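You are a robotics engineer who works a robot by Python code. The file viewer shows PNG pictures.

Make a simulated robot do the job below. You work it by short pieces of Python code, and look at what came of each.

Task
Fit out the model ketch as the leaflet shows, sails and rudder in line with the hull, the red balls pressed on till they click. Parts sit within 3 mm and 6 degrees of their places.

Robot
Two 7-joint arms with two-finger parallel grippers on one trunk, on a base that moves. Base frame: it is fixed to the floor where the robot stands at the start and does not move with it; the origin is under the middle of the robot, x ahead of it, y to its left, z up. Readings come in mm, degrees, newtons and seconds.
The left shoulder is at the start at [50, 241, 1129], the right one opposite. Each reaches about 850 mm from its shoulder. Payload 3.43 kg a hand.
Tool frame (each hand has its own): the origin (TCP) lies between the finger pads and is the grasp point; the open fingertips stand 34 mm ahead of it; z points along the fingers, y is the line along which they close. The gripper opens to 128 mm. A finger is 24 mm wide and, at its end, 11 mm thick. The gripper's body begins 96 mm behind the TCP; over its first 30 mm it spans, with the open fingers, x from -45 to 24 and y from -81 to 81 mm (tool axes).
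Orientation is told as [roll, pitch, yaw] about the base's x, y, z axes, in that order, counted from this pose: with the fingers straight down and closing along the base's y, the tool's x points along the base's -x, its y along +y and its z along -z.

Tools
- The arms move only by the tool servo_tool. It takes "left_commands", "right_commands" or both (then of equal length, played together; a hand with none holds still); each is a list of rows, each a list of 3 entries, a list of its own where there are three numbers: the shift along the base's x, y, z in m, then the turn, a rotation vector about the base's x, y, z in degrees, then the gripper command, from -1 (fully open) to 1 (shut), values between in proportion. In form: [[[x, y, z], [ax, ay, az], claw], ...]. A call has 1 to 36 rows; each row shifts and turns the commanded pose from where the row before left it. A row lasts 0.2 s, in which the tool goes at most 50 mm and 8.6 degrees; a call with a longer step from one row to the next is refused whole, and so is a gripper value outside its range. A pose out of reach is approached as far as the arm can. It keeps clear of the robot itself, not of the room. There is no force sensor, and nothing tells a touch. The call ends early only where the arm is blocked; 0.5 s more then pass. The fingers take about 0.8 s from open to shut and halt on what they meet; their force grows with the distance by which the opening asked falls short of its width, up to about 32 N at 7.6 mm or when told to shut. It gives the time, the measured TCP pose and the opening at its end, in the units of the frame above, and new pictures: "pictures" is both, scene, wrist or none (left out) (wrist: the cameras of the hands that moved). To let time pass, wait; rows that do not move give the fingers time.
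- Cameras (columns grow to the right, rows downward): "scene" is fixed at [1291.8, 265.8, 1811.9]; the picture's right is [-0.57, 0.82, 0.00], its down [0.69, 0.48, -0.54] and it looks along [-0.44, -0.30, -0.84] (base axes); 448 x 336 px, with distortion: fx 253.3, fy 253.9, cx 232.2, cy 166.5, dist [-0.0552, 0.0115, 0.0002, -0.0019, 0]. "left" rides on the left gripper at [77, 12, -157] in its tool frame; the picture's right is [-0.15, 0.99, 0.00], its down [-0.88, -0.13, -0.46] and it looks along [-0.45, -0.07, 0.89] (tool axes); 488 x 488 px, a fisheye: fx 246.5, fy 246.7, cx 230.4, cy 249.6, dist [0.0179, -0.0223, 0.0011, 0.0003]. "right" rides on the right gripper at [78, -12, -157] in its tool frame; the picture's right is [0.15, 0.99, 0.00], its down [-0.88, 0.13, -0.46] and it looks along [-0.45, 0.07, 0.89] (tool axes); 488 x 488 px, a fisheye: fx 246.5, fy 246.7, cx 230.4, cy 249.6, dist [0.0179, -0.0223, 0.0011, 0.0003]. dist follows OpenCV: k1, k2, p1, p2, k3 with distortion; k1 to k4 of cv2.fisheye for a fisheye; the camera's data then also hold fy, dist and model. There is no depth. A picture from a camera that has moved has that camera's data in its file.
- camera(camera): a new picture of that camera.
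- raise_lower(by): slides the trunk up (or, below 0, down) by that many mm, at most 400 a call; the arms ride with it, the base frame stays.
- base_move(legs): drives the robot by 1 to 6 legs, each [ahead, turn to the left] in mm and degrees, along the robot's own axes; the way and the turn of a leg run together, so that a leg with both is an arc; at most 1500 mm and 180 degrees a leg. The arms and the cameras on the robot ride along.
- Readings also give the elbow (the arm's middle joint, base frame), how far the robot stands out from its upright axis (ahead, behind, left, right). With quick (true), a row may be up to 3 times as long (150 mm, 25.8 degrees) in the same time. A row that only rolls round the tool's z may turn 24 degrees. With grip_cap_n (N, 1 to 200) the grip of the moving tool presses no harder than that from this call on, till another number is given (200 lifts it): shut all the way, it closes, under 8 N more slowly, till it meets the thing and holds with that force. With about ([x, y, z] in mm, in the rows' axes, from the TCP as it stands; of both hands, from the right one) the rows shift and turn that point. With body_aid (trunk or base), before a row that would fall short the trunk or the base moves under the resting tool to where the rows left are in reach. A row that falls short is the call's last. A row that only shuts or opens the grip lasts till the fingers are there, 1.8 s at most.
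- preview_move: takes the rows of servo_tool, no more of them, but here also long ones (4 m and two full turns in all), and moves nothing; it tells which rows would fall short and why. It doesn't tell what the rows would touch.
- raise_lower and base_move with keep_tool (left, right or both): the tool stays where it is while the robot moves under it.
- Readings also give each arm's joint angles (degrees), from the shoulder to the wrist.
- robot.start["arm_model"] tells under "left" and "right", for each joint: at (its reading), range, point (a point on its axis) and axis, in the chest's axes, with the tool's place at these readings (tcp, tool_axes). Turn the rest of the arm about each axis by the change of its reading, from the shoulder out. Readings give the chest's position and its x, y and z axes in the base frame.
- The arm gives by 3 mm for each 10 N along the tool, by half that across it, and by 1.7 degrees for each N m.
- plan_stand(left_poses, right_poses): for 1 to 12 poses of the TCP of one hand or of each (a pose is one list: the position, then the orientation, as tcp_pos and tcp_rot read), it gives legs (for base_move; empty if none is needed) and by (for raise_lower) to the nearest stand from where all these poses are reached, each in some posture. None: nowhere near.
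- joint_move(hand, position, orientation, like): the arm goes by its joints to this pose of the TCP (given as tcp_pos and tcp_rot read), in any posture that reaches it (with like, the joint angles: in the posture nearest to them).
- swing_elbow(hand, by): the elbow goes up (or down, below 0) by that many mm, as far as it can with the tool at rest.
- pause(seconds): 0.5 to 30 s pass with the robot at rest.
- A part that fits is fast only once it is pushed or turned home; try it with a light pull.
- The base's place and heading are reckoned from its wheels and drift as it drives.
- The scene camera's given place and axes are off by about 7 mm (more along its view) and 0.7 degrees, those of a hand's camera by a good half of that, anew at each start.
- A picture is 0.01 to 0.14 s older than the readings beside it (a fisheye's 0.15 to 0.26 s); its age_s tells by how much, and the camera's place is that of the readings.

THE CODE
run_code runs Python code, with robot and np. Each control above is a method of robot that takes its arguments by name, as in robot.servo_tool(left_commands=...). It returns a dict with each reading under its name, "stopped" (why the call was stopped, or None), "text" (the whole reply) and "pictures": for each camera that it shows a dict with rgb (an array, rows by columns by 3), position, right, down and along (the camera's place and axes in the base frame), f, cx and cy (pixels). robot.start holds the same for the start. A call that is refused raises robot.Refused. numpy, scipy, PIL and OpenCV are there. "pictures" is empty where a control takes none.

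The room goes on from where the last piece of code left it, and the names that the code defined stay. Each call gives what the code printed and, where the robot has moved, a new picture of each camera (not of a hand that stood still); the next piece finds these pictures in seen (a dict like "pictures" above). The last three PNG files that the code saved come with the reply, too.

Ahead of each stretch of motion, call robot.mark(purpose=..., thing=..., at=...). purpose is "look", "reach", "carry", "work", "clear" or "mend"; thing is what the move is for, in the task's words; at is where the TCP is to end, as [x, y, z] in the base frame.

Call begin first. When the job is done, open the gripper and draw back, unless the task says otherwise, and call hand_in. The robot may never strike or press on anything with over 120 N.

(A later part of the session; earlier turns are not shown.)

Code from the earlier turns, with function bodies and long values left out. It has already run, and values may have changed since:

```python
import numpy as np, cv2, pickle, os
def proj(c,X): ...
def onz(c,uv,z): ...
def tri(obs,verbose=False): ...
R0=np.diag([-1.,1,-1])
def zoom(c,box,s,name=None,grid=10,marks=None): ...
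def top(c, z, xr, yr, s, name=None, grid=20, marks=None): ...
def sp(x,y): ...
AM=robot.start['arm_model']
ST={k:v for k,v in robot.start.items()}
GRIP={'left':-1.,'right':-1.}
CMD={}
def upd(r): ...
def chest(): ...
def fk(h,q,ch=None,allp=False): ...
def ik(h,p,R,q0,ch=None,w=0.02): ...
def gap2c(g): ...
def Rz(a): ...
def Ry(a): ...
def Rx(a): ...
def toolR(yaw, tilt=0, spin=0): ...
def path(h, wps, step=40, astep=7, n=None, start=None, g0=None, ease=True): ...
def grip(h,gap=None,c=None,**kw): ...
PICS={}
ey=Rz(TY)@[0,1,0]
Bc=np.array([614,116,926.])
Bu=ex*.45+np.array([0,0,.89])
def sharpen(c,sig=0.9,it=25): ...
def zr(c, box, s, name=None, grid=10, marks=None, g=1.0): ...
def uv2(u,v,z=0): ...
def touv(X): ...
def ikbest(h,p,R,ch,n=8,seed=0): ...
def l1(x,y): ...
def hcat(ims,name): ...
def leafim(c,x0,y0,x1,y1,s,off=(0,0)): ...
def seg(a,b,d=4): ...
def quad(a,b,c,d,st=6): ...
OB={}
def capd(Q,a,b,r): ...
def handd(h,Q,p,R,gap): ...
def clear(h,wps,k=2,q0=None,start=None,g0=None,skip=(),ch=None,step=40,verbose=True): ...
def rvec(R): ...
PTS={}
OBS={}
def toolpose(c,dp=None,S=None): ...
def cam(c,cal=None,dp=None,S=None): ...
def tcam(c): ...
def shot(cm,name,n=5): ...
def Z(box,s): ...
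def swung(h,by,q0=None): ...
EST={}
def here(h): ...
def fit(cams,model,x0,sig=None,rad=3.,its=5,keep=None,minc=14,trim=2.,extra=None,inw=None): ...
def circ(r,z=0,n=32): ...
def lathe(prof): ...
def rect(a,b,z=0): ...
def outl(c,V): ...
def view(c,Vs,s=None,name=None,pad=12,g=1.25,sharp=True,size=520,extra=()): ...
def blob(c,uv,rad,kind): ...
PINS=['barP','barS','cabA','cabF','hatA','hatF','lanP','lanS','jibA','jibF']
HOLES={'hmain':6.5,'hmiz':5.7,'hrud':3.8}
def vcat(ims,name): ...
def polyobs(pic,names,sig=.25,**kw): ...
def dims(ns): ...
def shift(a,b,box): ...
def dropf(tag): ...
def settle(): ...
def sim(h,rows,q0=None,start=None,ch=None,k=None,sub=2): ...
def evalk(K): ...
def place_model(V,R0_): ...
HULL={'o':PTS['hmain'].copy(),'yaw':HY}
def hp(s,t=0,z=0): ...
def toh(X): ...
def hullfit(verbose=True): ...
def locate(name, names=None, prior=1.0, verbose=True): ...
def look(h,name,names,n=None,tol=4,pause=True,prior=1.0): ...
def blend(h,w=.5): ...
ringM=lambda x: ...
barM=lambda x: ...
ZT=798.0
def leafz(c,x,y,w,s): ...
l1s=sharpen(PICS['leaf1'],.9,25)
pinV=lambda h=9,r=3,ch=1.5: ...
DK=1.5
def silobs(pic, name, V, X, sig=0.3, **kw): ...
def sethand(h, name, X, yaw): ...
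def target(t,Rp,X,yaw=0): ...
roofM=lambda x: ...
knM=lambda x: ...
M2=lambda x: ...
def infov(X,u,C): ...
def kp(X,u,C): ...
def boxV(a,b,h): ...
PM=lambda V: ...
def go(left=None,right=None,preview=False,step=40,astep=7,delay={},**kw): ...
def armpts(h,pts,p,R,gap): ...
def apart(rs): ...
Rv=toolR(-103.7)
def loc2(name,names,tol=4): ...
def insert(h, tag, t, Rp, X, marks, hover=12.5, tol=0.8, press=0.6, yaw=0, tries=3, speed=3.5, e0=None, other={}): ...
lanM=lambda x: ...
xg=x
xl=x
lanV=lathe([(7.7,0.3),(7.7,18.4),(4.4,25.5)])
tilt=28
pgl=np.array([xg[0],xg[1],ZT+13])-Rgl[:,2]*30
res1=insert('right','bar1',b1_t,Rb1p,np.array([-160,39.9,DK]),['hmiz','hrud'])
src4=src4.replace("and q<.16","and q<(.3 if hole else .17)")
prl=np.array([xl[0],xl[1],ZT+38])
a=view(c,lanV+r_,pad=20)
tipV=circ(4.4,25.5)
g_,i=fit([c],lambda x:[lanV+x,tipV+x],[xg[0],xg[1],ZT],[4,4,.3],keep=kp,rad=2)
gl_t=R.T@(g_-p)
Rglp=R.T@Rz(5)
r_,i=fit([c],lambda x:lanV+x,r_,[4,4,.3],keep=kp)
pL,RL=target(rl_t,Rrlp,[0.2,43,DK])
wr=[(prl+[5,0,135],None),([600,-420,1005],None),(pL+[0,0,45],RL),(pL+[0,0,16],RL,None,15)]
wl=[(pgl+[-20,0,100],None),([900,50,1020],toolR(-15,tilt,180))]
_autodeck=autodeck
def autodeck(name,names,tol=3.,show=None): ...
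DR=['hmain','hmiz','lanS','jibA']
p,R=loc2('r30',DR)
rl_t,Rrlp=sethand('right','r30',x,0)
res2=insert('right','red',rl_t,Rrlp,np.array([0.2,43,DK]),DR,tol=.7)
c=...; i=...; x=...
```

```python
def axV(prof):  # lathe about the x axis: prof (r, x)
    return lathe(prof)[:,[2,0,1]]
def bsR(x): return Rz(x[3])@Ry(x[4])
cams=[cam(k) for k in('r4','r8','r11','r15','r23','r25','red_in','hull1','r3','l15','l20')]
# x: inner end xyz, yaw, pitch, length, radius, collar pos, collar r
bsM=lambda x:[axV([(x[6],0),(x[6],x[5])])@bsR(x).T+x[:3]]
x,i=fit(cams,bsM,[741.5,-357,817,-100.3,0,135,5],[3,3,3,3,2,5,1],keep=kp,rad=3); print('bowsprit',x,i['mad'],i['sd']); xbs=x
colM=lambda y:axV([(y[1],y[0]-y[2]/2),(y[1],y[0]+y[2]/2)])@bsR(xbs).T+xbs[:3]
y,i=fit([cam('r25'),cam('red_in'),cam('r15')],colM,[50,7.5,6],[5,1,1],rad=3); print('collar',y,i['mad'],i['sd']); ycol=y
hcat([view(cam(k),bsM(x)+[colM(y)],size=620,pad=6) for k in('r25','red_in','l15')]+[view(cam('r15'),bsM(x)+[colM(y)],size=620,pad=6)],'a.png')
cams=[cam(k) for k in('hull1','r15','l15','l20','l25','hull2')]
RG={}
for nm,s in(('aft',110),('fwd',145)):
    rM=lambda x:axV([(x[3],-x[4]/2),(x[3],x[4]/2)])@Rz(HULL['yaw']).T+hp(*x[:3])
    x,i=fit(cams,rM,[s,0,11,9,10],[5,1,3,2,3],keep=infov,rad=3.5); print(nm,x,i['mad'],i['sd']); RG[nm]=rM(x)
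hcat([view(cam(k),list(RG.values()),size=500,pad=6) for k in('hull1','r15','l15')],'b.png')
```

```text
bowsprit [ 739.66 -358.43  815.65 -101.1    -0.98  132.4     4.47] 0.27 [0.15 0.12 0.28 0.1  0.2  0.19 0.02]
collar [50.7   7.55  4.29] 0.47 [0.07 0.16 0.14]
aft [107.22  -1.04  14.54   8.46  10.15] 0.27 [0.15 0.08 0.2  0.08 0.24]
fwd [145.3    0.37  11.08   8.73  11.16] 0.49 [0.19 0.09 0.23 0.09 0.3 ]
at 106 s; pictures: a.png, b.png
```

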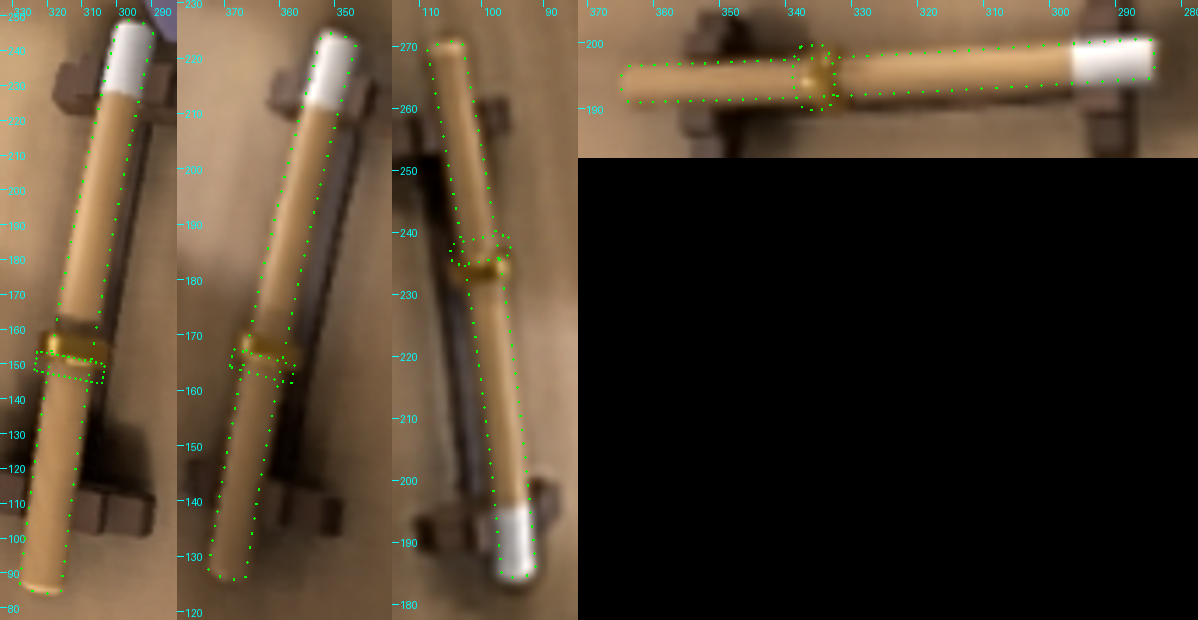

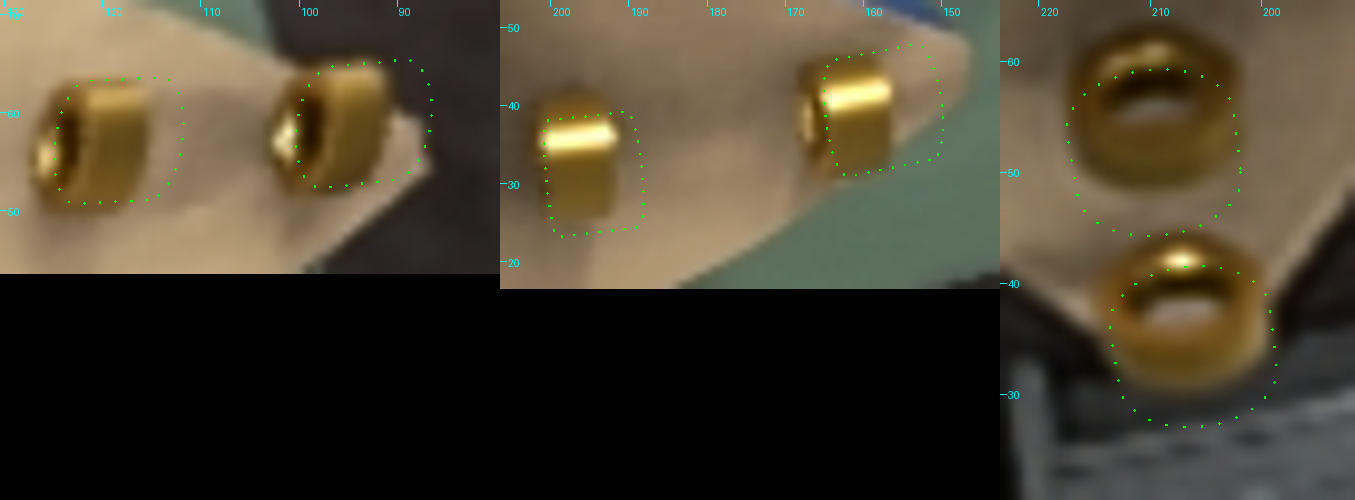

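```python
y,i=fit([cam('r25'),cam('red_in'),cam('r15'),cam('l15')],colM,[55,7.5,5],[2,1,1],rad=2); print('collar',y,i['mad'],i['sd']); ycol=y
for nm,s in(('aft',104),('fwd',139)):
    rM=lambda x:axV([(x[3],-x[4]/2),(x[3],x[4]/2)])@Rz(HULL['yaw']).T+hp(*x[:3])
    x,i=fit(cams,rM,[s,0,11,8.7,8],[3,1,3,1,2],keep=infov,rad=2.5); print(nm,x,i['mad'],i['sd']); RG[nm]=rM(x)
hcat([view(cam(k),list(RG.values()),size=450,pad=6) for k in('hull1','r15','l15')]+[view(cam('r25'),colM(ycol),size=300,pad=6)],'b.png')
zr(sharpen(PICS['l8'],.9,12),(105,230,195,305),12,'a.png',g=1.1);
```

```text
collar [55.32  7.65  4.48] 0.49 [0.06 0.12 0.13]
aft [105.62  -0.2    9.64   9.08   7.83] 0.19 [0.1  0.06 0.16 0.06 0.16]
fwd [140.54  -0.02   9.88   9.26   7.93] 0.25 [0.11 0.07 0.16 0.07 0.19]
at 106 s; pictures: b.png, a.png
```

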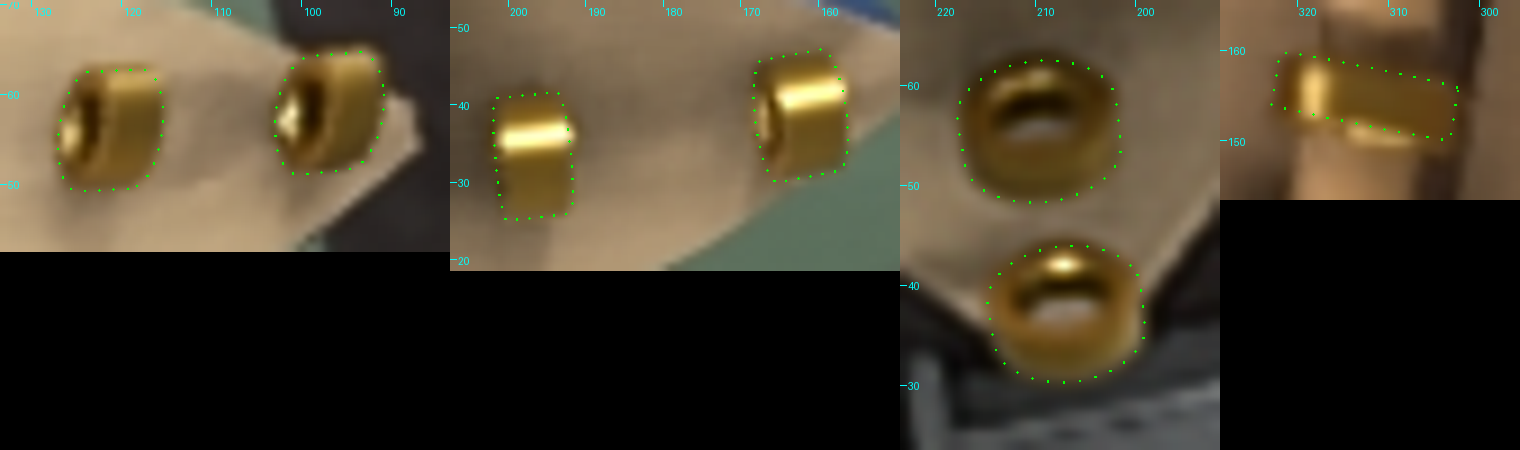

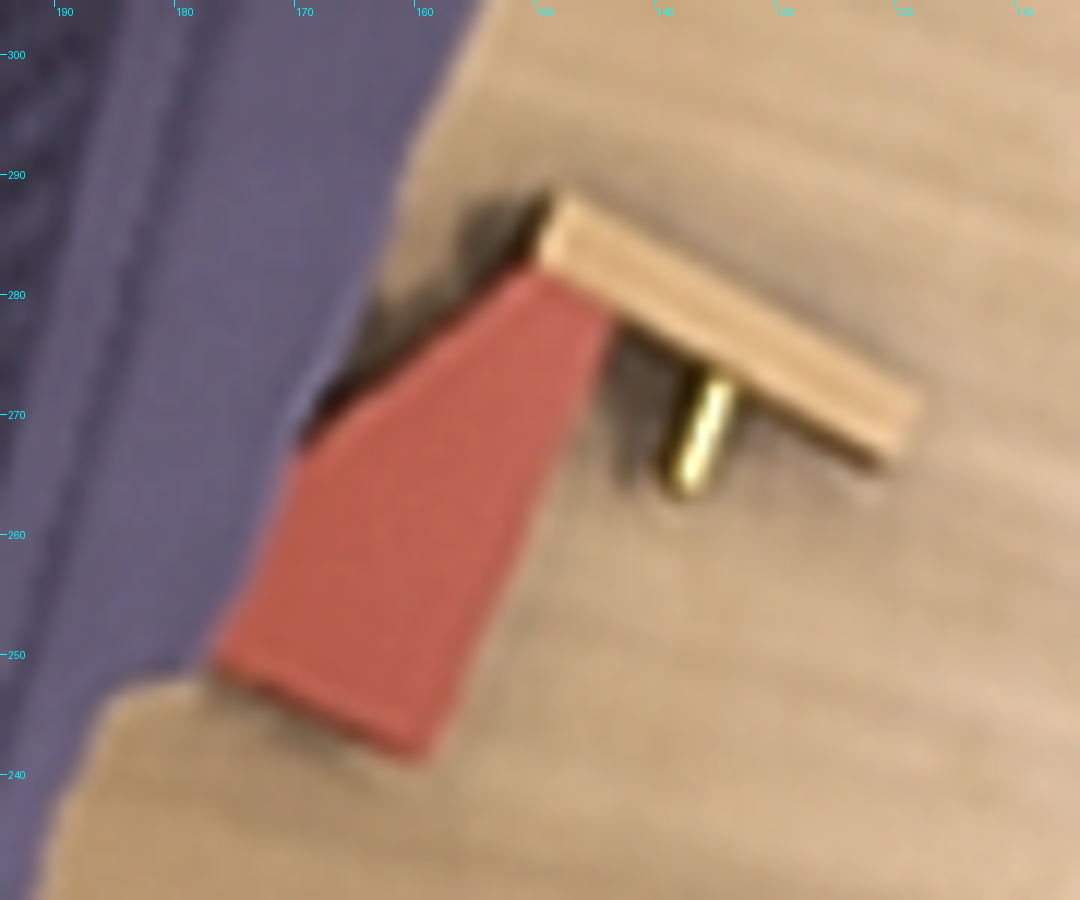

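```python
OB['barrels']=np.vstack([lathe([(11,0),(11,13),(9,26)])+hp(-160,s*40,DK) for s in(1,-1)]); OB['lanterns']=np.vstack([lanV+hp(0,s*43,DK) for s in(1,-1)]); OB['slvS']=lathe([(10,0),(10,34)])+[738,-537,ZT]
robot.mark(purpose='clear',thing='red lantern',at=(res2[0]+[0,0,45]).tolist())
grip('right',gap=28); blend('right',.3)
bs_ax=Rz(xbs[3])@[1,0,0]; bs0=xbs[:3].copy(); bs0[2]=816.8
Rbs=toolR(xbs[3]); pbs=bs0+bs_ax*88+[0,0,25]
wr=[(res2[0]+[0,0,45],None),([680,-445,980],Rbs,gap2c(30)),(pbs+[0,0,90],Rbs),(pbs+[0,0,30],Rbs,None,30),(pbs,Rbs,None,16)]
clear('right',wr,start=here('right'))
robot.mark(purpose='reach',thing='bowsprit',at=pbs.tolist())
go(right=wr); settle(); shot('right','r31',6)
c=cam('r31'); x,i=fit([c],bsM,np.r_[bs0,xbs[3],0,132.4,4.47],[2,2,.3,1,.1,.5,.1],keep=kp,rad=3); print(x,i['mad'],'off',c['Rt'].T@(x[:3]+bsR(x)@[88,0,0]-c['p']))
view(c,bsM(x),name='a.png',size=700,pad=20);
```

```text
right gap 28.0 [554.9, -447.2, 937.9] None
right 11 rows; end q [  89.   26. -116.   74.  -83.   64.  -55.] elbow [ 558. -444. 1207.] maxerr 0.0 margins [ 59.  49.  29.  22.  77.  38. 117.] 
    {'red': (30, 'body', 8), 'jib': (29, 'body', 7), 'deck': (22, 'fing', 0), 'cabin': (60, 'fing', 1), 'lanterns': (7, 'fing', 0), 'slvS': (65, 'fing', 8)}
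right 11 rows at [ 724.1 -445.2  842. ] err [ 1.4 -0.4  0.2] [ 0.2 -0.  -0.1] gap 29.7 q [  89.   26. -116.   74.  -83.   64.  -55.] el [ 557. -442. 1208.]
[ 738.45 -358.66  816.84 -100.65   -0.    132.31    4.76] 0.19 off [-0.21 -1.77 24.89]
at 110 s; pictures: scene, right, a.png
```

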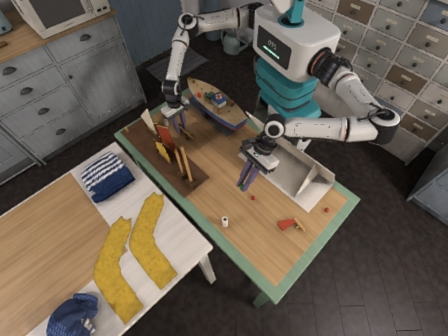

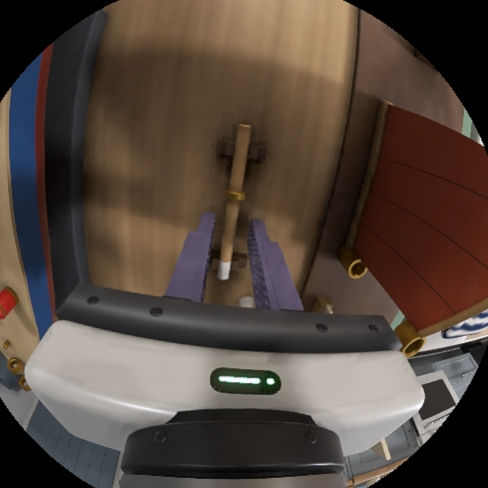

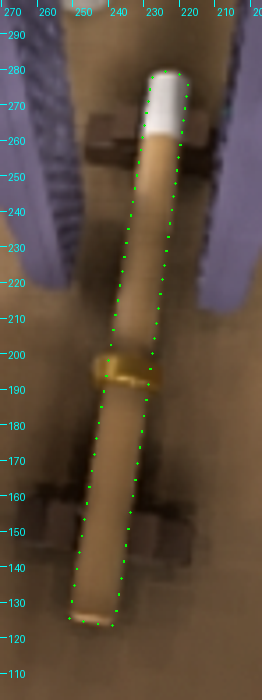

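```python
EST['right']=toolpose(PICS['r31']); blend('right',.5)
Rbs=toolR(x[3]); pbs=x[:3]+bsR(x)@[88,0,0]+[0,0,25]
go(right=[(pbs,Rbs,gap2c(20))]); grip('right',c=1); settle(); shot('right','r32',6)
c=cam('r32'); x,i=fit([c],bsM,x,[2,2,.3,1,.1,.5,.1],keep=kp,rad=2); bs_t=c['Rt'].T@(x[:3]-c['p']); Rbsp=c['Rt'].T@bsR(x); print(x,i['mad'],bs_t,rvec(Rbsp@R0.T))
pW,RW=target(bs_t,Rbsp,[185,0,60])
wr=[(pbs+[0,0,130],None),([620,-600,1000],None),(pW,RW)]
pG,RGl=target(gl_t,Rglp,[0.3,-43.1,DK])
wl=[([790,-130,1060],toolR(-45,tilt,180)),([620,-300,1050],toolR(-90,tilt,180)),(pG+[0,0,65],RGl),(pG+[0,0,35],RGl,None,25),(pG+[0,0,16],RGl,None,15)]
clear('right',wr,start=here('right'),g0=gap2c(9)); clear('left',wl,start=here('left'),g0=gap2c(15))
if go(left=wl,right=wr,preview=True,delay={'left':3}):
    robot.mark(purpose='carry',thing='green lantern (left hand) and bowsprit (right hand)',at=pG.tolist())
    go(left=wl,right=wr,delay={'left':3}); settle(); shot('left','l33',8); shot('right','r33',6)
    c=cam('l33'); zr(sharpen(c,.9,8),(130,110,300,325),4.5,'a.png',marks=proj(c,np.array([PTS[k] for k in PINS+list(HOLES)])),g=1.3)
```

```text
right 1 rows at [ 722.8 -446.   840.6] err [ 0.6 -0.9 -1.2] [-0.  -0.1 -0. ] gap 19.8 q [  89.   26. -116.   74.  -83.   64.  -55.] el [ 557. -444. 1206.]
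right gap 8.6 [722.8, -446.0, 840.5] None
[ 738.5  -358.76  816.83 -100.49    0.    132.24    4.79] 0.2 [88.43 -0.24 24.68] [ 0.08 -0.   -0.18]
right 14 rows; end q [ 116.   87. -117.   97.  -89.   89.  -89.] elbow [ 272. -577. 1227.] maxerr 0.0 margins [54. 50. 30. 46. 75. 26. 83.] 
    {'red': (29, 'body', 0), 'jib': (28, 'body', 0), 'deck': (69, 'body', 0), 'slvS': (66, 'fing', 0)}
left 20 rows; end q [  98.  -14. -105.   96. -101.   48.   35.] elbow [ 672.   51. 1256.] maxerr 0.0 margins [ 54.   9.  29.  22.  57.  49. 114.] 
    {'board': (56, 'body', 6), 'deck': (18, 'fing', 19), 'cabin': (48, 'fing', 19), 'lanterns': (3, 'fing', 19)}
hands apart (103, 0, 'upper', 19)
23 rows: every row is in reach
left 23 rows at [ 475.3 -411.3  957.4] err [-0.3  0.1 -1. ] [ 0.2 -0.1  0.1] gap 14.7 q [  98.  -14. -106.   95. -100.   47.   35.] el [ 669.   49. 1261.]
right 23 rows at [ 449.2 -702.6  985.7] err [-0.2 -1.3 -1. ] [-0.2  0.2 -0.1] gap 8.6 q [ 112.   87. -114.   97.  -89.   88.  -89.] el [ 275. -576. 1227.]
at 117 s; pictures: scene, right, left, a.png
```

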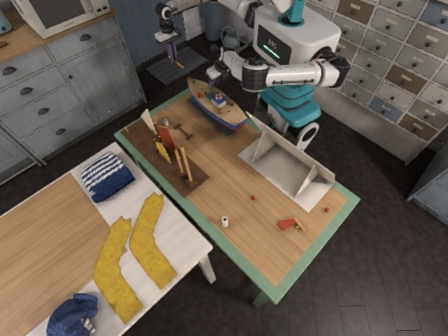

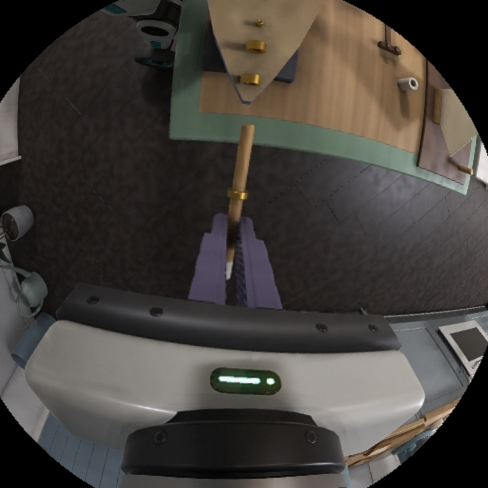

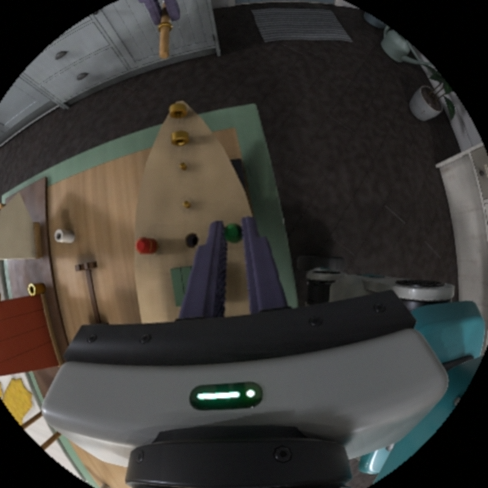

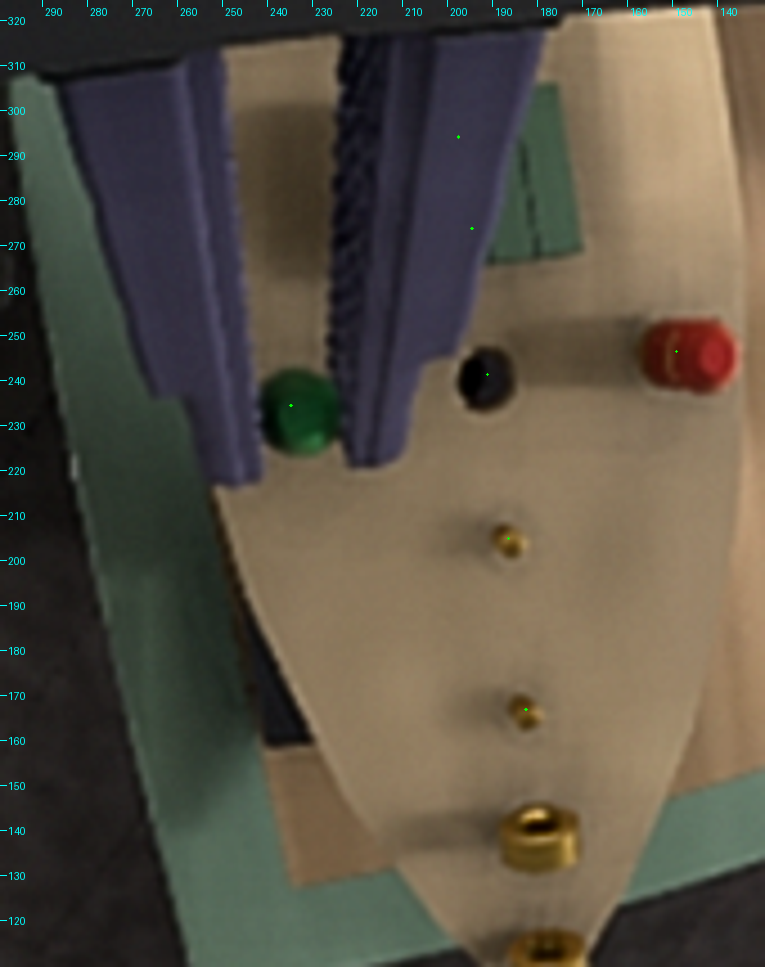

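```python
def insert(h,tag,t,Rp,X,marks,hover=12.5,tol=.7,press=.6,yaw=0,tries=3,speed=3.5):
    pT,RT=target(t,Rp,X,yaw); p,R=EST[h]; e=toh(p+R@t)-X; print('offset',e)
    for k in range(tries+1):
        if np.hypot(*e[:2])<tol and (k>0 or np.linalg.norm((p-CMD[h][0])[:2])<1.0): break
        if k==tries: print('NOT ALIGNED'); return None
        blend(h,.5); go(**{h:[(pT+[0,0,hover],RT,None,8)]}); p,R=look(h,'%s_%d'%(tag,k),marks); e=toh(p+R@t)-X; print('offset',e,rvec(R@RT.T).round(1))
    blend(h,.5); go(**{h:[(pT+[0,0,hover-2],RT,None,8),(pT+[0,0,-press],RT,None,speed)]})
    p,R=look(h,tag+'_in',marks); e=toh(p+R@t)-X; print('FINAL offset',e,rvec(R@RT.T).round(1)); return pT,RT,e
DG=['hmain','jibA','jibF']
p,R=loc2('l33',DG); c=cam('l33')
x,i=fit([c],lambda x:lanV+hp(*x),toh(p+R@gl_t),[3,3,.1],keep=kp); print(x,toh(p+R@gl_t),i['mad'],i['n'])
x2,i=fit([c],lambda x:lanV+hp(*x),[0,43,DK],[3,3,.3]); print('red',x2,i['mad'])
gl_t,Rglp=sethand('left','l33',x,0); print(gl_t)
res3=insert('left','green',gl_t,Rglp,np.array([0.3,-43.1,DK]),DG)
if res3 is not None:
    c=cam('green_in'); x,i=fit([c],lambda x:lanV+hp(*x),[0,-43,DK],[3,3,.3],keep=kp); print(x,i['mad']); hcat([view(cam('l33'),lanV+p+R@gl_t,pad=12),view(c,lanV+hp(*x),pad=12)],'a.png')
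```

```text
l33 3 pts rms 0.19 dp [ 0.38  0.85  0.29  0.   -0.    0.03] vs cmd [ 0.14  1.2  -0.63]
[ -0.9  -43.04  16.83] [ -1.02 -43.21  16.82] 0.09 44
red [ 0.18 42.85  1.46] 0.11
[-5.21 -0.36 41.24]
offset [-1.2   0.06 15.33]
left 1 rows at [ 475.2 -410.6  954.1] err [-0.2  0.8 -0.8] [ 0.  -0.  -0.1] gap 14.7 q [  98.  -14. -107.   95. -100.   47.   35.] el [ 669.   48. 1260.]
green_0 3 pts rms 0.21 dp [ 0.18  0.21  0.32 -0.01 -0.    0.03] vs cmd [-0.26  0.67 -1.39]
offset [-0.58 -0.42 11.12] [-0.  0. -0.]
left 1 rows at [ 475.3 -411.   953.6] err [-0.1  0.4 -1.3] [ 0. -0.  0.] gap 14.7 q [  98.  -14. -107.   95. -100.   47.   35.] el [ 669.   52. 1261.]
green_1 3 pts rms 0.23 dp [-0.59  0.61  0.26 -0.    0.01  0.02] vs cmd [-0.19  0.43 -0.85]
offset [-0.37 -0.3  11.65] [ 0.  0. -0.]
left 5 rows at [ 474.8 -412.2  941.9] err [-0.6 -0.8  0.1] [ 0.  -0.  -0.1] gap 14.7 q [  97.  -15. -108.   94. -102.   46.   36.] el [ 669.   47. 1253.]
green_in 3 pts rms 0.16 dp [-0.25  0.65  0.19 -0.    0.    0.02] vs cmd [-0.45 -0.2   0.19]
FINAL offset [ 0.3  -0.38 -0.41] [-0.  -0.  -0.1]
[ -0.08 -43.72   1.6 ] 0.35
at 121 s; pictures: scene, left, a.png
```

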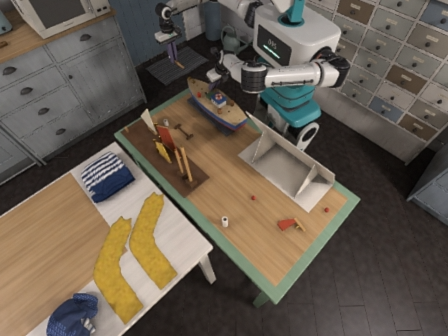

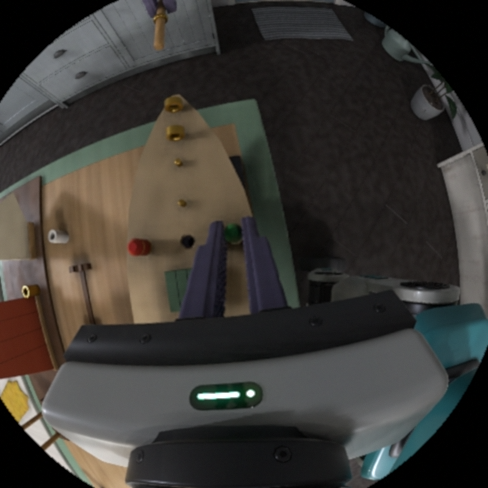

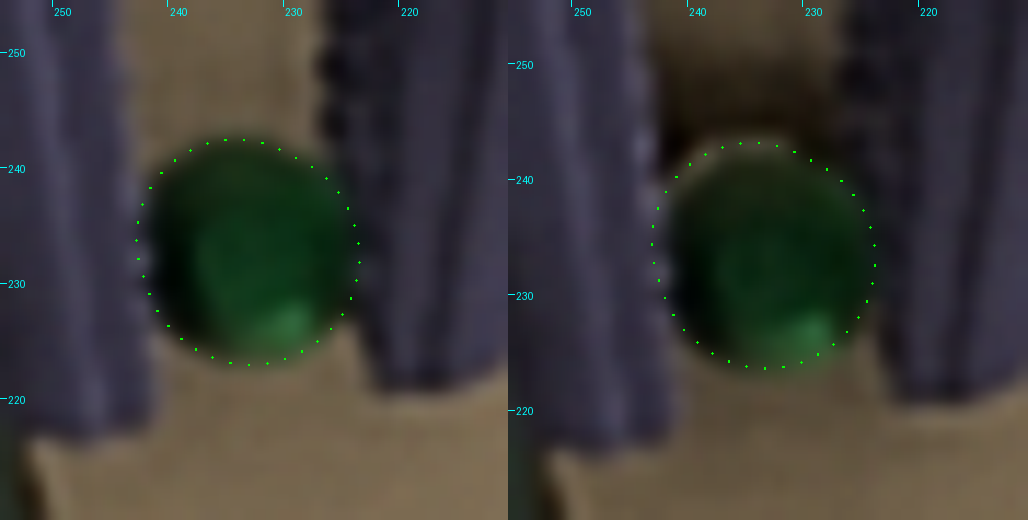

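```python
ims=[top(sharpen(cam(k),.9,10),807,(795,925),(195,335),3.2,grid=20) for k in('l8','l5','l30')]
hcat(ims,'a.png')
ims=[top(sharpen(cam('l6b'),.9,10),807,(795,925),(195,335),3.2,grid=20), leafim(l1s,405,470,575,640,9), leafim(l1s,485,378,575,435,15)]
hcat(ims,'b.png')
for k in('hull1','r4','r27'): print(k,[toh(onz(cam(k),OBS[(k,n)][0],HULL['o'][2]+DK)).round(1) for n in('sternP','sternS') if (k,n) in OBS])
z=Z((130,90,300,310),3.6); print([toh(onz(cam('r27'),z(x-478,y),HULL['o'][2]+DK)).round(1) for x,y in((667,748),(985,777))])
```

```text
hull1 [array([-270.1,   34.3,    1.5]), array([-268.5,  -38.9,    1.5])]
r4 [array([-269.2,   37.7,    1.5]), array([-269.1,  -38.4,    1.5])]
r27 []
[array([-269.5,   37.6,    1.5]), array([-269.3,  -38.1,    1.5])]
at 121 s; pictures: a.png, b.png
```

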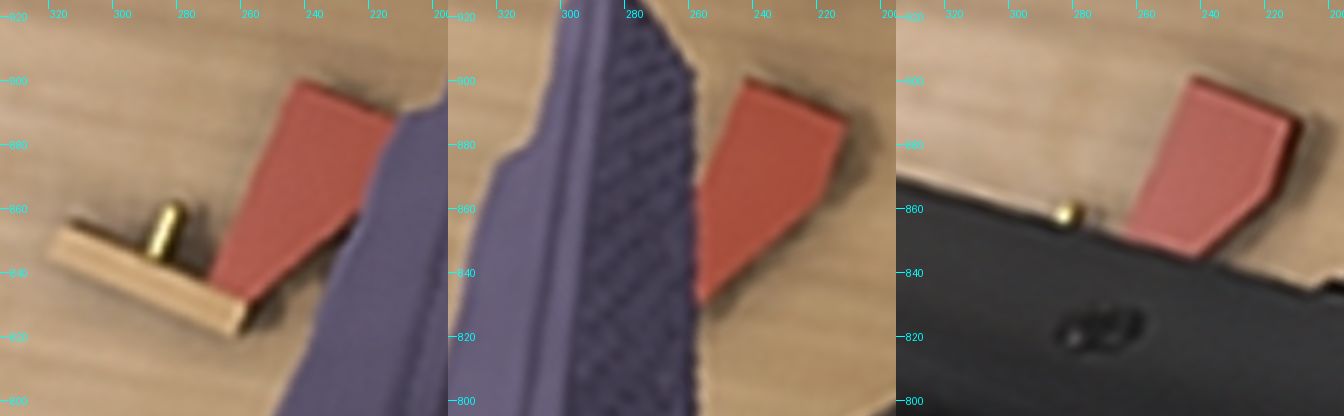

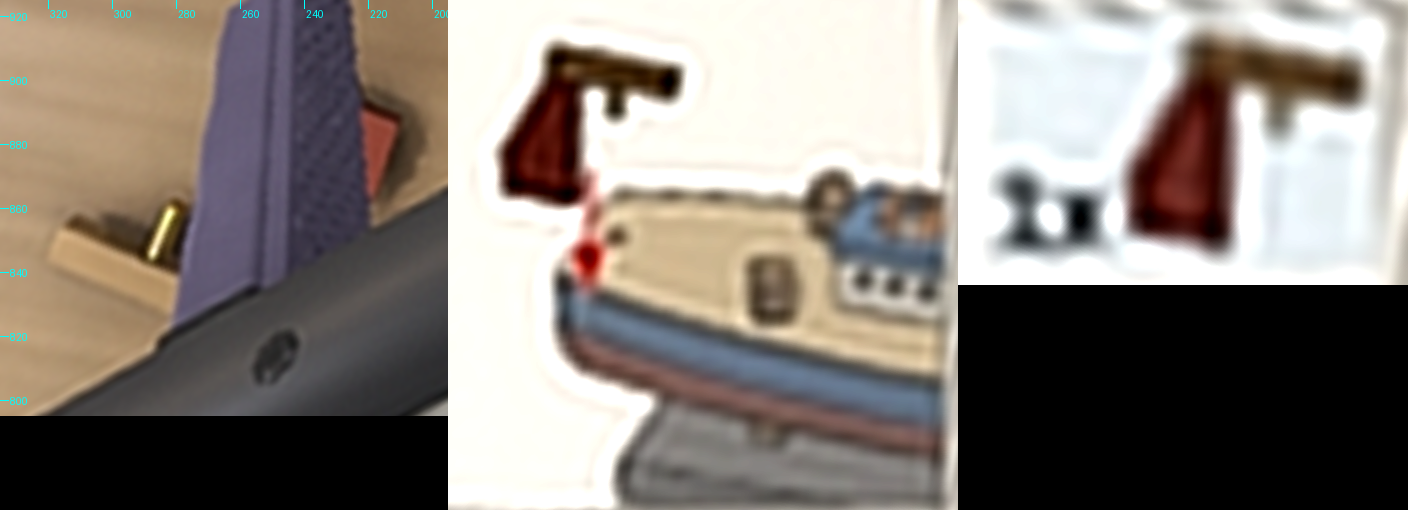

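```python
def rudR(yaw,roll=0): 
    f=Rz(yaw)@[1,0,0]; return np.array([f,[0,0,-1],np.cross(f,[0,0,-1])]).T@Rx(roll)
def tillV(th=11,h=11,a=-31.5,b=32.5): return np.array([[x,y,z] for x in(a,b) for y in(-th/2,th/2) for z in(0,h)],float)
def bladeV(tb=8): return np.array([[x,y,z] for x,z in((-17.3,0),(-17.3,-70),(-52,-70),(-49.5,-46),(-31.5,0)) for y in(-tb/2,tb/2)],float)
rpinV=lathe([(3,0),(3,-17),(2,-18)])
rud0=np.array([843.5,286.3,ZT+5.5]); Rrud=rudR(66.2)
OB['rudder']=np.vstack([tillV(),bladeV()])@Rrud.T+rud0
Rrg=toolR(66.2-90,2); tip=rud0+Rrud@[0.5,0,15]; tip[2]=ZT+2.2; prd=tip-Rrg[:,2]*34
wl=[(res3[0]-res3[1][:,2]*55,None),([620,-300,1055],toolR(-95,20,180)),([800,-110,1060],toolR(60,0)),([880,120,1060],toolR(30,0),gap2c(84)),([865,275,1020],toolR(-20,0)),(prd+[8,0,100],Rrg),(prd+[0,0,25],Rrg,None,30),(prd,Rrg)]
o=clear('left',wl,start=here('left'),g0=gap2c(28)); print(np.array([x[0] for x in o[-12::3]]).round())
rud_t=Rrg.T@(rud0-prd); Rrudp=Rrg.T@Rrud
pRd,RRd=target(rud_t,Rrudp,[-255.2,0,DK]); print(touv(pRd),RRd[:,2],RRd[:,0])
for back in(200,250,300):
    cp,cR=chest(); ch=(cp-cR[:,0]*back,cR); best=[]
    for q in ikbest('left',pRd,RRd,ch,n=14):
        pts=fk('left',q,ch,True)[2]; best.append((q.round().tolist(),((pts[3]-ch[0])@cR).round().tolist()))
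    print(back,'wrist',((pts[5]-ch[0])@cR).round()); [print('  ',b) for b in best[:7]]
```

```text
left 32 rows; end q [  89.   88. -118.   97.  -98.   60. -167.] elbow [ 496.  501. 1214.] maxerr 32.9 margins [10. 10. 29. 38. 63. 20.  5.] 
    {'board': (-7, 'fore', 31), 'deck': (21, 'fing', 0), 'cabin': (31, 'fing', 2), 'barrels': (78, 'fing', 4), 'lanterns': (11, 'fing', 0), 'rudder': (1, 'fing', 31)}
[[ 111.   72. -105.   93.  -84.   94. -122.]
 [ 110.   81. -105.   93.  -86.   94. -152.]
 [ 114.   89. -115.   98.  -92.   88. -167.]
 [ -56.   89.   37.  100.  -98.   70. -167.]]
[568.8 -78.6 919.7] [ 0.97 -0.24 -0.03] [ 0.03 -0.01  1.  ]
200 wrist [ 237.  -37. -296.]
   ([1.0, -3.0, -56.0, 93.0, -85.0, -65.0, -98.0], [68.0, 211.0, -309.0])
   ([6.0, 0.0, -61.0, 93.0, 99.0, 70.0, 83.0], [91.0, 225.0, -307.0])
   ([8.0, 1.0, -63.0, 93.0, 101.0, 72.0, 83.0], [101.0, 230.0, -306.0])
   ([12.0, 3.0, -68.0, 93.0, -74.0, -78.0, -95.0], [124.0, 241.0, -302.0])
   ([31.0, 7.0, -89.0, 93.0, -56.0, -96.0, -87.0], [212.0, 261.0, -264.0])
   ([2.0, -2.0, -57.0, 93.0, -84.0, -66.0, -98.0], [72.0, 213.0, -309.0])
   ([0.0, -3.0, -55.0, 93.0, -86.0, -64.0, -98.0], [64.0, 208.0, -308.0])
250 wrist [ 287.  -37. -296.]
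   ([81.0, -17.0, -144.0, 87.0, -163.0, 107.0, 146.0], [338.0, 141.0, -60.0])
   ([9.0, -4.0, -54.0, 87.0, -80.0, -63.0, -97.0], [110.0, 205.0, -303.0])
   ([11.0, -2.0, -56.0, 87.0, 102.0, 66.0, 84.0], [119.0, 212.0, -301.0])
   ([15.0, 0.0, -62.0, 87.0, 107.0, 71.0, 85.0], [140.0, 225.0, -297.0])
   ([18.0, 2.0, -66.0, 87.0, -70.0, -74.0, -93.0], [156.0, 233.0, -292.0])
   ([37.0, 6.0, -87.0, 87.0, -51.0, -91.0, -84.0], [236.0, 255.0, -249.0])
   ([7.0, -6.0, -51.0, 87.0, -83.0, -60.0, -97.0], [98.0, 196.0, -304.0])
300 wrist [ 337.  -37. -296.]
   ([82.0, -16.0, -145.0, 78.0, -163.0, 98.0, 145.0], [339.0, 144.0, -56.0])
   ([17.0, -5.0, -52.0, 78.0, -76.0, -61.0, -94.0], [149.0, 197.0, -291.0])
   ([15.0, -6.0, -50.0, 78.0, 102.0, 59.0, 85.0], [143.0, 192.0, -292.0])
   ([22.0, -1.0, -61.0, 78.0, 111.0, 68.0, 88.0], [177.0, 217.0, -282.0])
   ([2.0, -22.0, -27.0, 78.0, 76.0, 39.0, 86.0], [79.0, 116.0, -283.0])
   ([25.0, 0.0, -64.0, 78.0, -65.0, -71.0, -91.0], [189.0, 224.0, -277.0])
   ([41.0, 4.0, -85.0, 78.0, -47.0, -85.0, -81.0], [254.0, 245.0, -235.0])
at 121 s; pictures: none, as the robot has not moved
```

```python
Rrg=toolR(66.2-90,1,180); prd=tip-Rrg[:,2]*34
wl=[(res3[0]-res3[1][:,2]*55,None),([620,-300,1055],toolR(-95,20,180)),([810,-110,1060],toolR(-60,10,180)),([880,120,1040],toolR(-35,0,180),gap2c(84)),([865,275,980],Rrg),(prd+[8,0,100],Rrg)]
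w2=[(prd+[0,0,25],Rrg,None,30),(prd,Rrg)]
o=clear('left',wl+w2,start=here('left'),g0=gap2c(28)); print(np.array([x[0] for x in o[-12::3]]).round())
o=clear('left',wl,start=here('left'),g0=gap2c(28))
for by in(40,70):
    q,el=swung('left',by,o[-1][0]); print(q.round()); o2=clear('left',w2,q0=q,start=o[-1][2:4],g0=gap2c(84))
q=o2[-1][0]
for by in(-40,-20,20,40):
    q2,el=swung('left',by,q); pts=fk('left',q2,allp=True)[2]; print(by,q2.round(),touv(el).round(),capd(OB['board'],pts[3],pts[5],52).min().round(),capd(OB['board'],pts[5],pts[5]-[0,0,60],48).min().round())
```

```text
left 29 rows; end q [  98.   86. -127.   92.  -91.   60.    4.] elbow [ 503.  499. 1217.] maxerr 0.0 margins [ 54.  10.  20.  36.  63.  27. 136.] 
    {'board': (2, 'fore', 28), 'deck': (21, 'fing', 0), 'cabin': (30, 'fing', 2), 'barrels': (77, 'fing', 4), 'lanterns': (10, 'fing', 0), 'rudder': (10, 'fing', 28)}
[[ 115.   61. -113.   98.  -79.   85.   16.]
 [ 116.   73. -116.   94.  -83.   88.   11.]
 [ 115.   87. -119.   93.  -89.   85.    4.]
 [ 107.   90. -126.   95.  -92.   70.    4.]]
left 26 rows; end q [ 112.   92. -121.   96.  -92.   80.    3.] elbow [ 477.  506. 1217.] maxerr 0.0 margins [ 54.  10.  26.  36.  63.  27. 136.] 
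    {'board': (48, 'body', 25), 'deck': (20, 'fing', 0), 'cabin': (30, 'fing', 2), 'barrels': (77, 'fing', 4), 'lanterns': (10, 'fing', 0)}
[  1.  97. -17.  96. -84.  72.   3.]
left 5 rows; end q [ -2.  83. -19.  92. -98.  68.   3.] elbow [ 484.  501. 1179.] maxerr 0.0 margins [ 64.  51. 128.  48.  66.  44. 168.] 
    {'board': (-10, 'fore', 4), 'rudder': (10, 'fing', 4)}
[ -9. 103. -14.  96. -78.  65.   2.]
left 5 rows; end q [-47. 101.  10.  92. -82.  51.   3.] elbow [ 524.  490. 1252.] maxerr 0.0 margins [ 19.  45. 134.  48.  76.  51. 168.] 
    {'board': (12, 'fore', 4), 'rudder': (10, 'fing', 4)}
-40 [-102.   93.   73.   92.  -92.   61.    4.] [ 500.  500. 1212.] 0.0 52.0
-20 [-57.  96.  24.  92. -87.  56.   4.] [ 510.  496. 1231.] 6.0 52.0
20 [-45. 106.   2.  92. -76.  46.   2.] [ 539.  480. 1272.] 17.0 52.0
40 [-45. 112.  -4.  92. -68.  40.  -1.] [ 557.  466. 1292.] 23.0 52.0
at 121 s; pictures: none, as the robot has not moved
```

```python
S2=shot('scene','S2',4); cS=cam(S2)
pts=fk('left',ST['left_joint angles'],allp=True)[2]; ptr=fk('right',ST['right_joint angles'],allp=True)[2]
def tube(a,b,r):
    d=(b-a)/np.linalg.norm(b-a); v=np.cross(d,(a+b)/2-cS['position']); v/=np.linalg.norm(v); return np.vstack([seg(a+v*r,b+v*r,6),seg(a-v*r,b-v*r,6)])
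zoom(sharpen(cS,.6,8),(205,40,360,120),9,'a.png',marks=proj(cS,np.vstack([tube(pts[3],pts[5],45),tube(pts[1],pts[3],50)]))[::2]); 
zoom(seen['scene'] if False else PICS['S1'],(0,0,1,1),1)
for k in('S0','leaf1','leaf2'): PICS[k]['name']=k
X1=tri([(cam('leaf1'),l1(1302,37)),(cam('leaf2'),(76,184)),(cam('S0'),sp(635,207))],True); X2=tri([(cam('leaf1'),l1(78,36)),(cam('leaf2'),(393,143)),(cam('S0'),sp(1033,493))],True)
print(touv(X1),touv(X2))
c=cam('l8'); zr(c,(60,200,200,380),5,'b.png',marks=proj(c,np.array([PTS['ball1']])));
```

```text
Traceback (most recent call last):
  File "code75", line 9, in <module>
    X1=tri([(cam('leaf1'),l1(1302,37)),(cam('leaf2'),(76,184)),(cam('S0'),sp(635,207))],True); X2=tri([(cam('leaf1'),l1(78,36)),(cam('leaf2'),(393,143)),(cam('S0'),sp(1033,493))],True)
                          ~~^^^^^^^^^
  File "code16", line 3, in l1
    def l1(x,y): return proj(a,Bc+ey*(230-x/3)+Bu*(170-y/3))
                        ~~~~^^^^^^^^^^^^^^^^^^^^^^^^^^^^^^^^
TypeError: 'Image' object is not subscriptable
at 121 s; pictures: a.png
```

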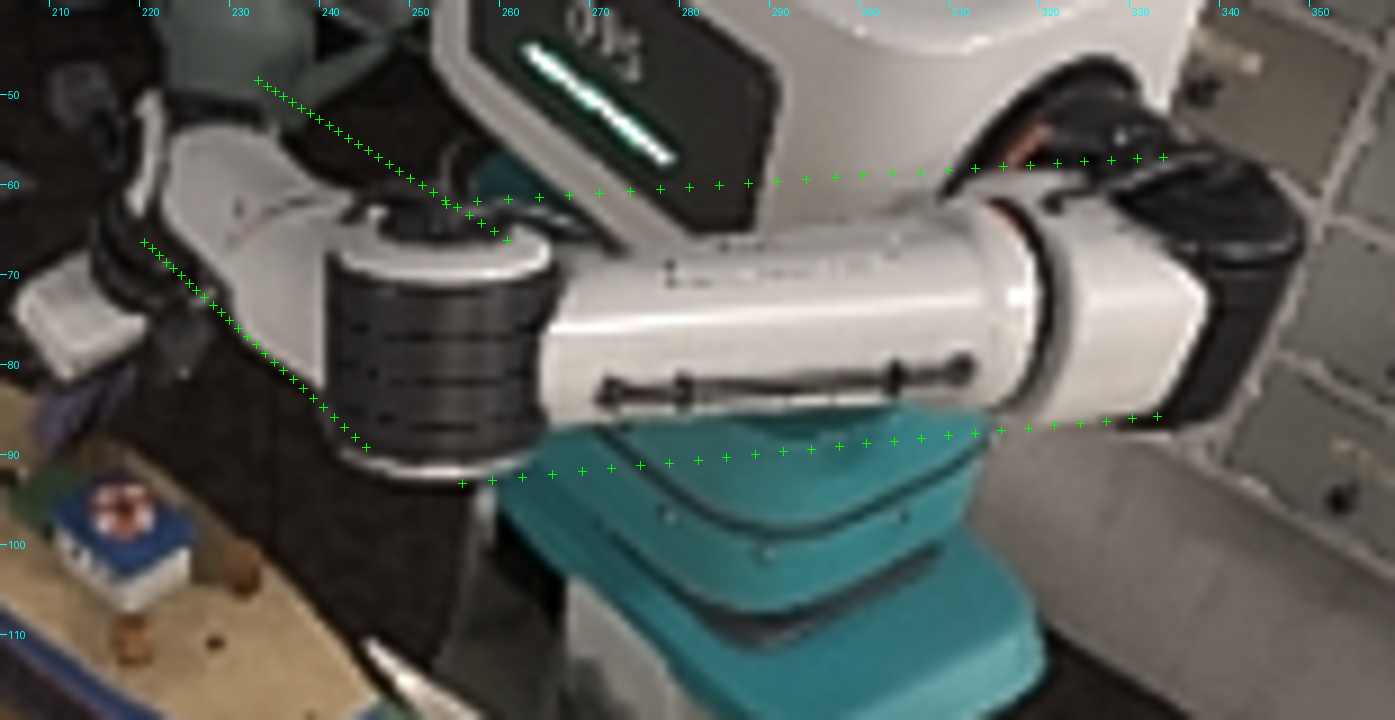

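```python
def l1(x,y): return proj(PICS['leaf1'],Bc+ey*(230-x/3)+Bu*(170-y/3))
X1=tri([(cam('leaf1'),l1(1302,37)),(cam('leaf2'),(76,184)),(cam('S0'),sp(635,207))],True); X2=tri([(cam('leaf1'),l1(78,36)),(cam('leaf2'),(393,143)),(cam('S0'),sp(1033,493))],True)
print(touv(X1),touv(X2))
OB['board']=np.vstack([quad(uv2(512,13,798),uv2(512,435,798),uv2(659,435,1070),uv2(659,13,1070))]+[quad(uv2(520,v,798),uv2(690,v,798),uv2(640,v,1020),uv2(638,v,1020)) for v in(85,360)])
def clear(h,wps,q0=None,start=None,g0=None,skip=(),ch=None,step=40,verbose=True,lim=60):
    if start is None: start=here(h)
    rows,_=path(h,wps,step=step,start=start,g0=g0); o=sim(h,rows,q0,None,ch); res={}
    for i,(q,pts,p,R,e) in enumerate(o):
        gap=(1-rows[i][2])*64
        if HELD.get(h): gap=HELD[h]
        for nm,Q in OB.items():
            if nm in skip: continue
            d=handd(h,Q,p,R,gap); d['upper']=capd(Q,pts[1],pts[3],48); d['fore']=capd(Q,pts[3],pts[5],42); d['elbow']=np.linalg.norm(Q-pts[3],axis=1)-65
            for part,v in d.items():
                m=v.min()
                if m<res.get(nm,(1e9,))[0]: res[nm]=(round(m),part,i)
    rg=np.array(AM[h]['range']); Qs=np.array([x[0] for x in o]); mar=np.minimum(Qs-rg[:,0],rg[:,1]-Qs).min(0)
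    if verbose: print(h,len(rows),'rows; end q',o[-1][0].round(),'elbow',touv(o[-1][1][3]).round(),'maxerr',round(max(x[4] for x in o),1),'margins',mar.round(),'\n   ',{k:v for k,v in res.items() if v[0]<lim})
    return o
HELD={}
cp,cR=chest()
for turn in(0,8,16,-10):
    ch=(cp,Rz(turn)@cR); q,e=ik('left',np.array([810,-50,1060.]),toolR(-50,10,180),[115,50,-110,110,-85,80,20],ch)
    print(turn); clear('left',wl[3:]+w2,q0=q,start=fk('left',q,ch),g0=gap2c(84),ch=ch)
```

```text
[ 643.2 -106.  1061.6] res [-1.1 -1.2  0.8  1.6  1.4  0.6]
[ 724.6  304.2 1066.1] res [-0.5 -0.2  0.2  0.1  0.7 -0.2]
[ 651.78   13.02 1061.62] [ 657.04  431.15 1066.13]
0
left 15 rows; end q [  97.   87. -127.   92.  -91.   60.    4.] elbow [ 502.  499. 1217.] maxerr 0.0 margins [ 55.  55.  20.  35.  72.  26. 146.] 
    {'board': (12, 'fore', 14), 'rudder': (10, 'fing', 14)}
8
left 15 rows; end q [  93.   72. -123.   86.  -87.   59.    4.] elbow [ 503.  497. 1219.] maxerr 0.0 margins [ 59.  65.  24.  44.  77.  29. 150.] 
    {'board': (12, 'fore', 14), 'rudder': (10, 'fing', 14)}
16
left 15 rows; end q [  89.   58. -118.   78.  -85.   61.    2.] elbow [ 497.  489. 1211.] maxerr 0.0 margins [ 61.  52.  29.  53.  79.  30. 154.] 
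    {'board': (9, 'fore', 14), 'rudder': (10, 'fing', 14)}
-10
left 15 rows; end q [ 113.  109. -133.   97. -100.   69.    1.] elbow [ 481.  488. 1177.] maxerr 0.0 margins [ 50.  34.  14.  26.  63.  18. 142.] 
    {'board': (-1, 'fore', 14), 'rudder': (10, 'fing', 14)}
at 121 s; pictures: none, as the robot has not moved
```

```python
def armclear(h,ob='board'):
    p,R,pts=fk(h,ST[h+'_joint angles'],allp=True); Q=OB[ob]; d={k:round(v.min()) for k,v in handd(h,Q,p,R,ST[h+'_finger_gap']).items()}
    d['fore']=round(capd(Q,pts[3],pts[5],42).min()); d['upper']=round(capd(Q,pts[1],pts[3],48).min()); print(h,ob,d)
robot.mark(purpose='clear',thing='green lantern',at=(res3[0]-res3[1][:,2]*55).tolist())
grip('left',gap=28); blend('left',.3)
wl=[(res3[0]-res3[1][:,2]*55,None),([620,-300,1055],toolR(-95,20,180)),([810,-110,1060],toolR(-60,10,180)),([880,120,1030],toolR(-35,0,180),gap2c(84)),([860,270,960],Rrg),(prd+[3,0,65],Rrg)]
clear('left',wl)
if go(left=wl,preview=True):
    robot.mark(purpose='reach',thing='rudder',at=prd.tolist())
    go(left=wl); settle(); shot('left','l34',12); armclear('left')
    c=cam('l34'); top(sharpen(c,.9,10),808,(795,925),(195,335),7,'a.png',grid=10)
    clear('left',[(prd,Rrg)],g0=gap2c(84),step=15)
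```

```text
left gap 28.6 [474.9, -412.1, 941.9] None
left 26 rows; end q [ 108.   91. -124.   96.  -92.   73.    4.] elbow [ 480.  505. 1216.] maxerr 0.0 margins [ 55.  10.  23.  36.  63.  28. 136.] 
    {'board': (42, 'body', 25), 'deck': (21, 'fing', 0), 'cabin': (31, 'fing', 2), 'lanterns': (11, 'fing', 0), 'rudder': (57, 'fing', 25)}
26 rows: every row is in reach
left 26 rows at [832.4 290.8 899.1] err [-0.  -2.3 -0.1] [ 0.1 -0.2 -0.1] gap 83.8 q [ 106.   92. -121.   96.  -92.   74.    4.] el [ 474.  504. 1215.]
left board {'fing': 71, 'body': 39, 'cam': 113, 'wrist': 54, 'fore': 49, 'upper': 193}
left 6 rows; end q [  96.   87. -124.   92.  -91.   60.    4.] elbow [ 499.  498. 1213.] maxerr 0.0 margins [ 65.  56.  22.  48.  71.  43. 168.] 
    {'board': (9, 'fore', 5), 'rudder': (9, 'fing', 5)}
at 128 s; pictures: scene, left, a.png
```

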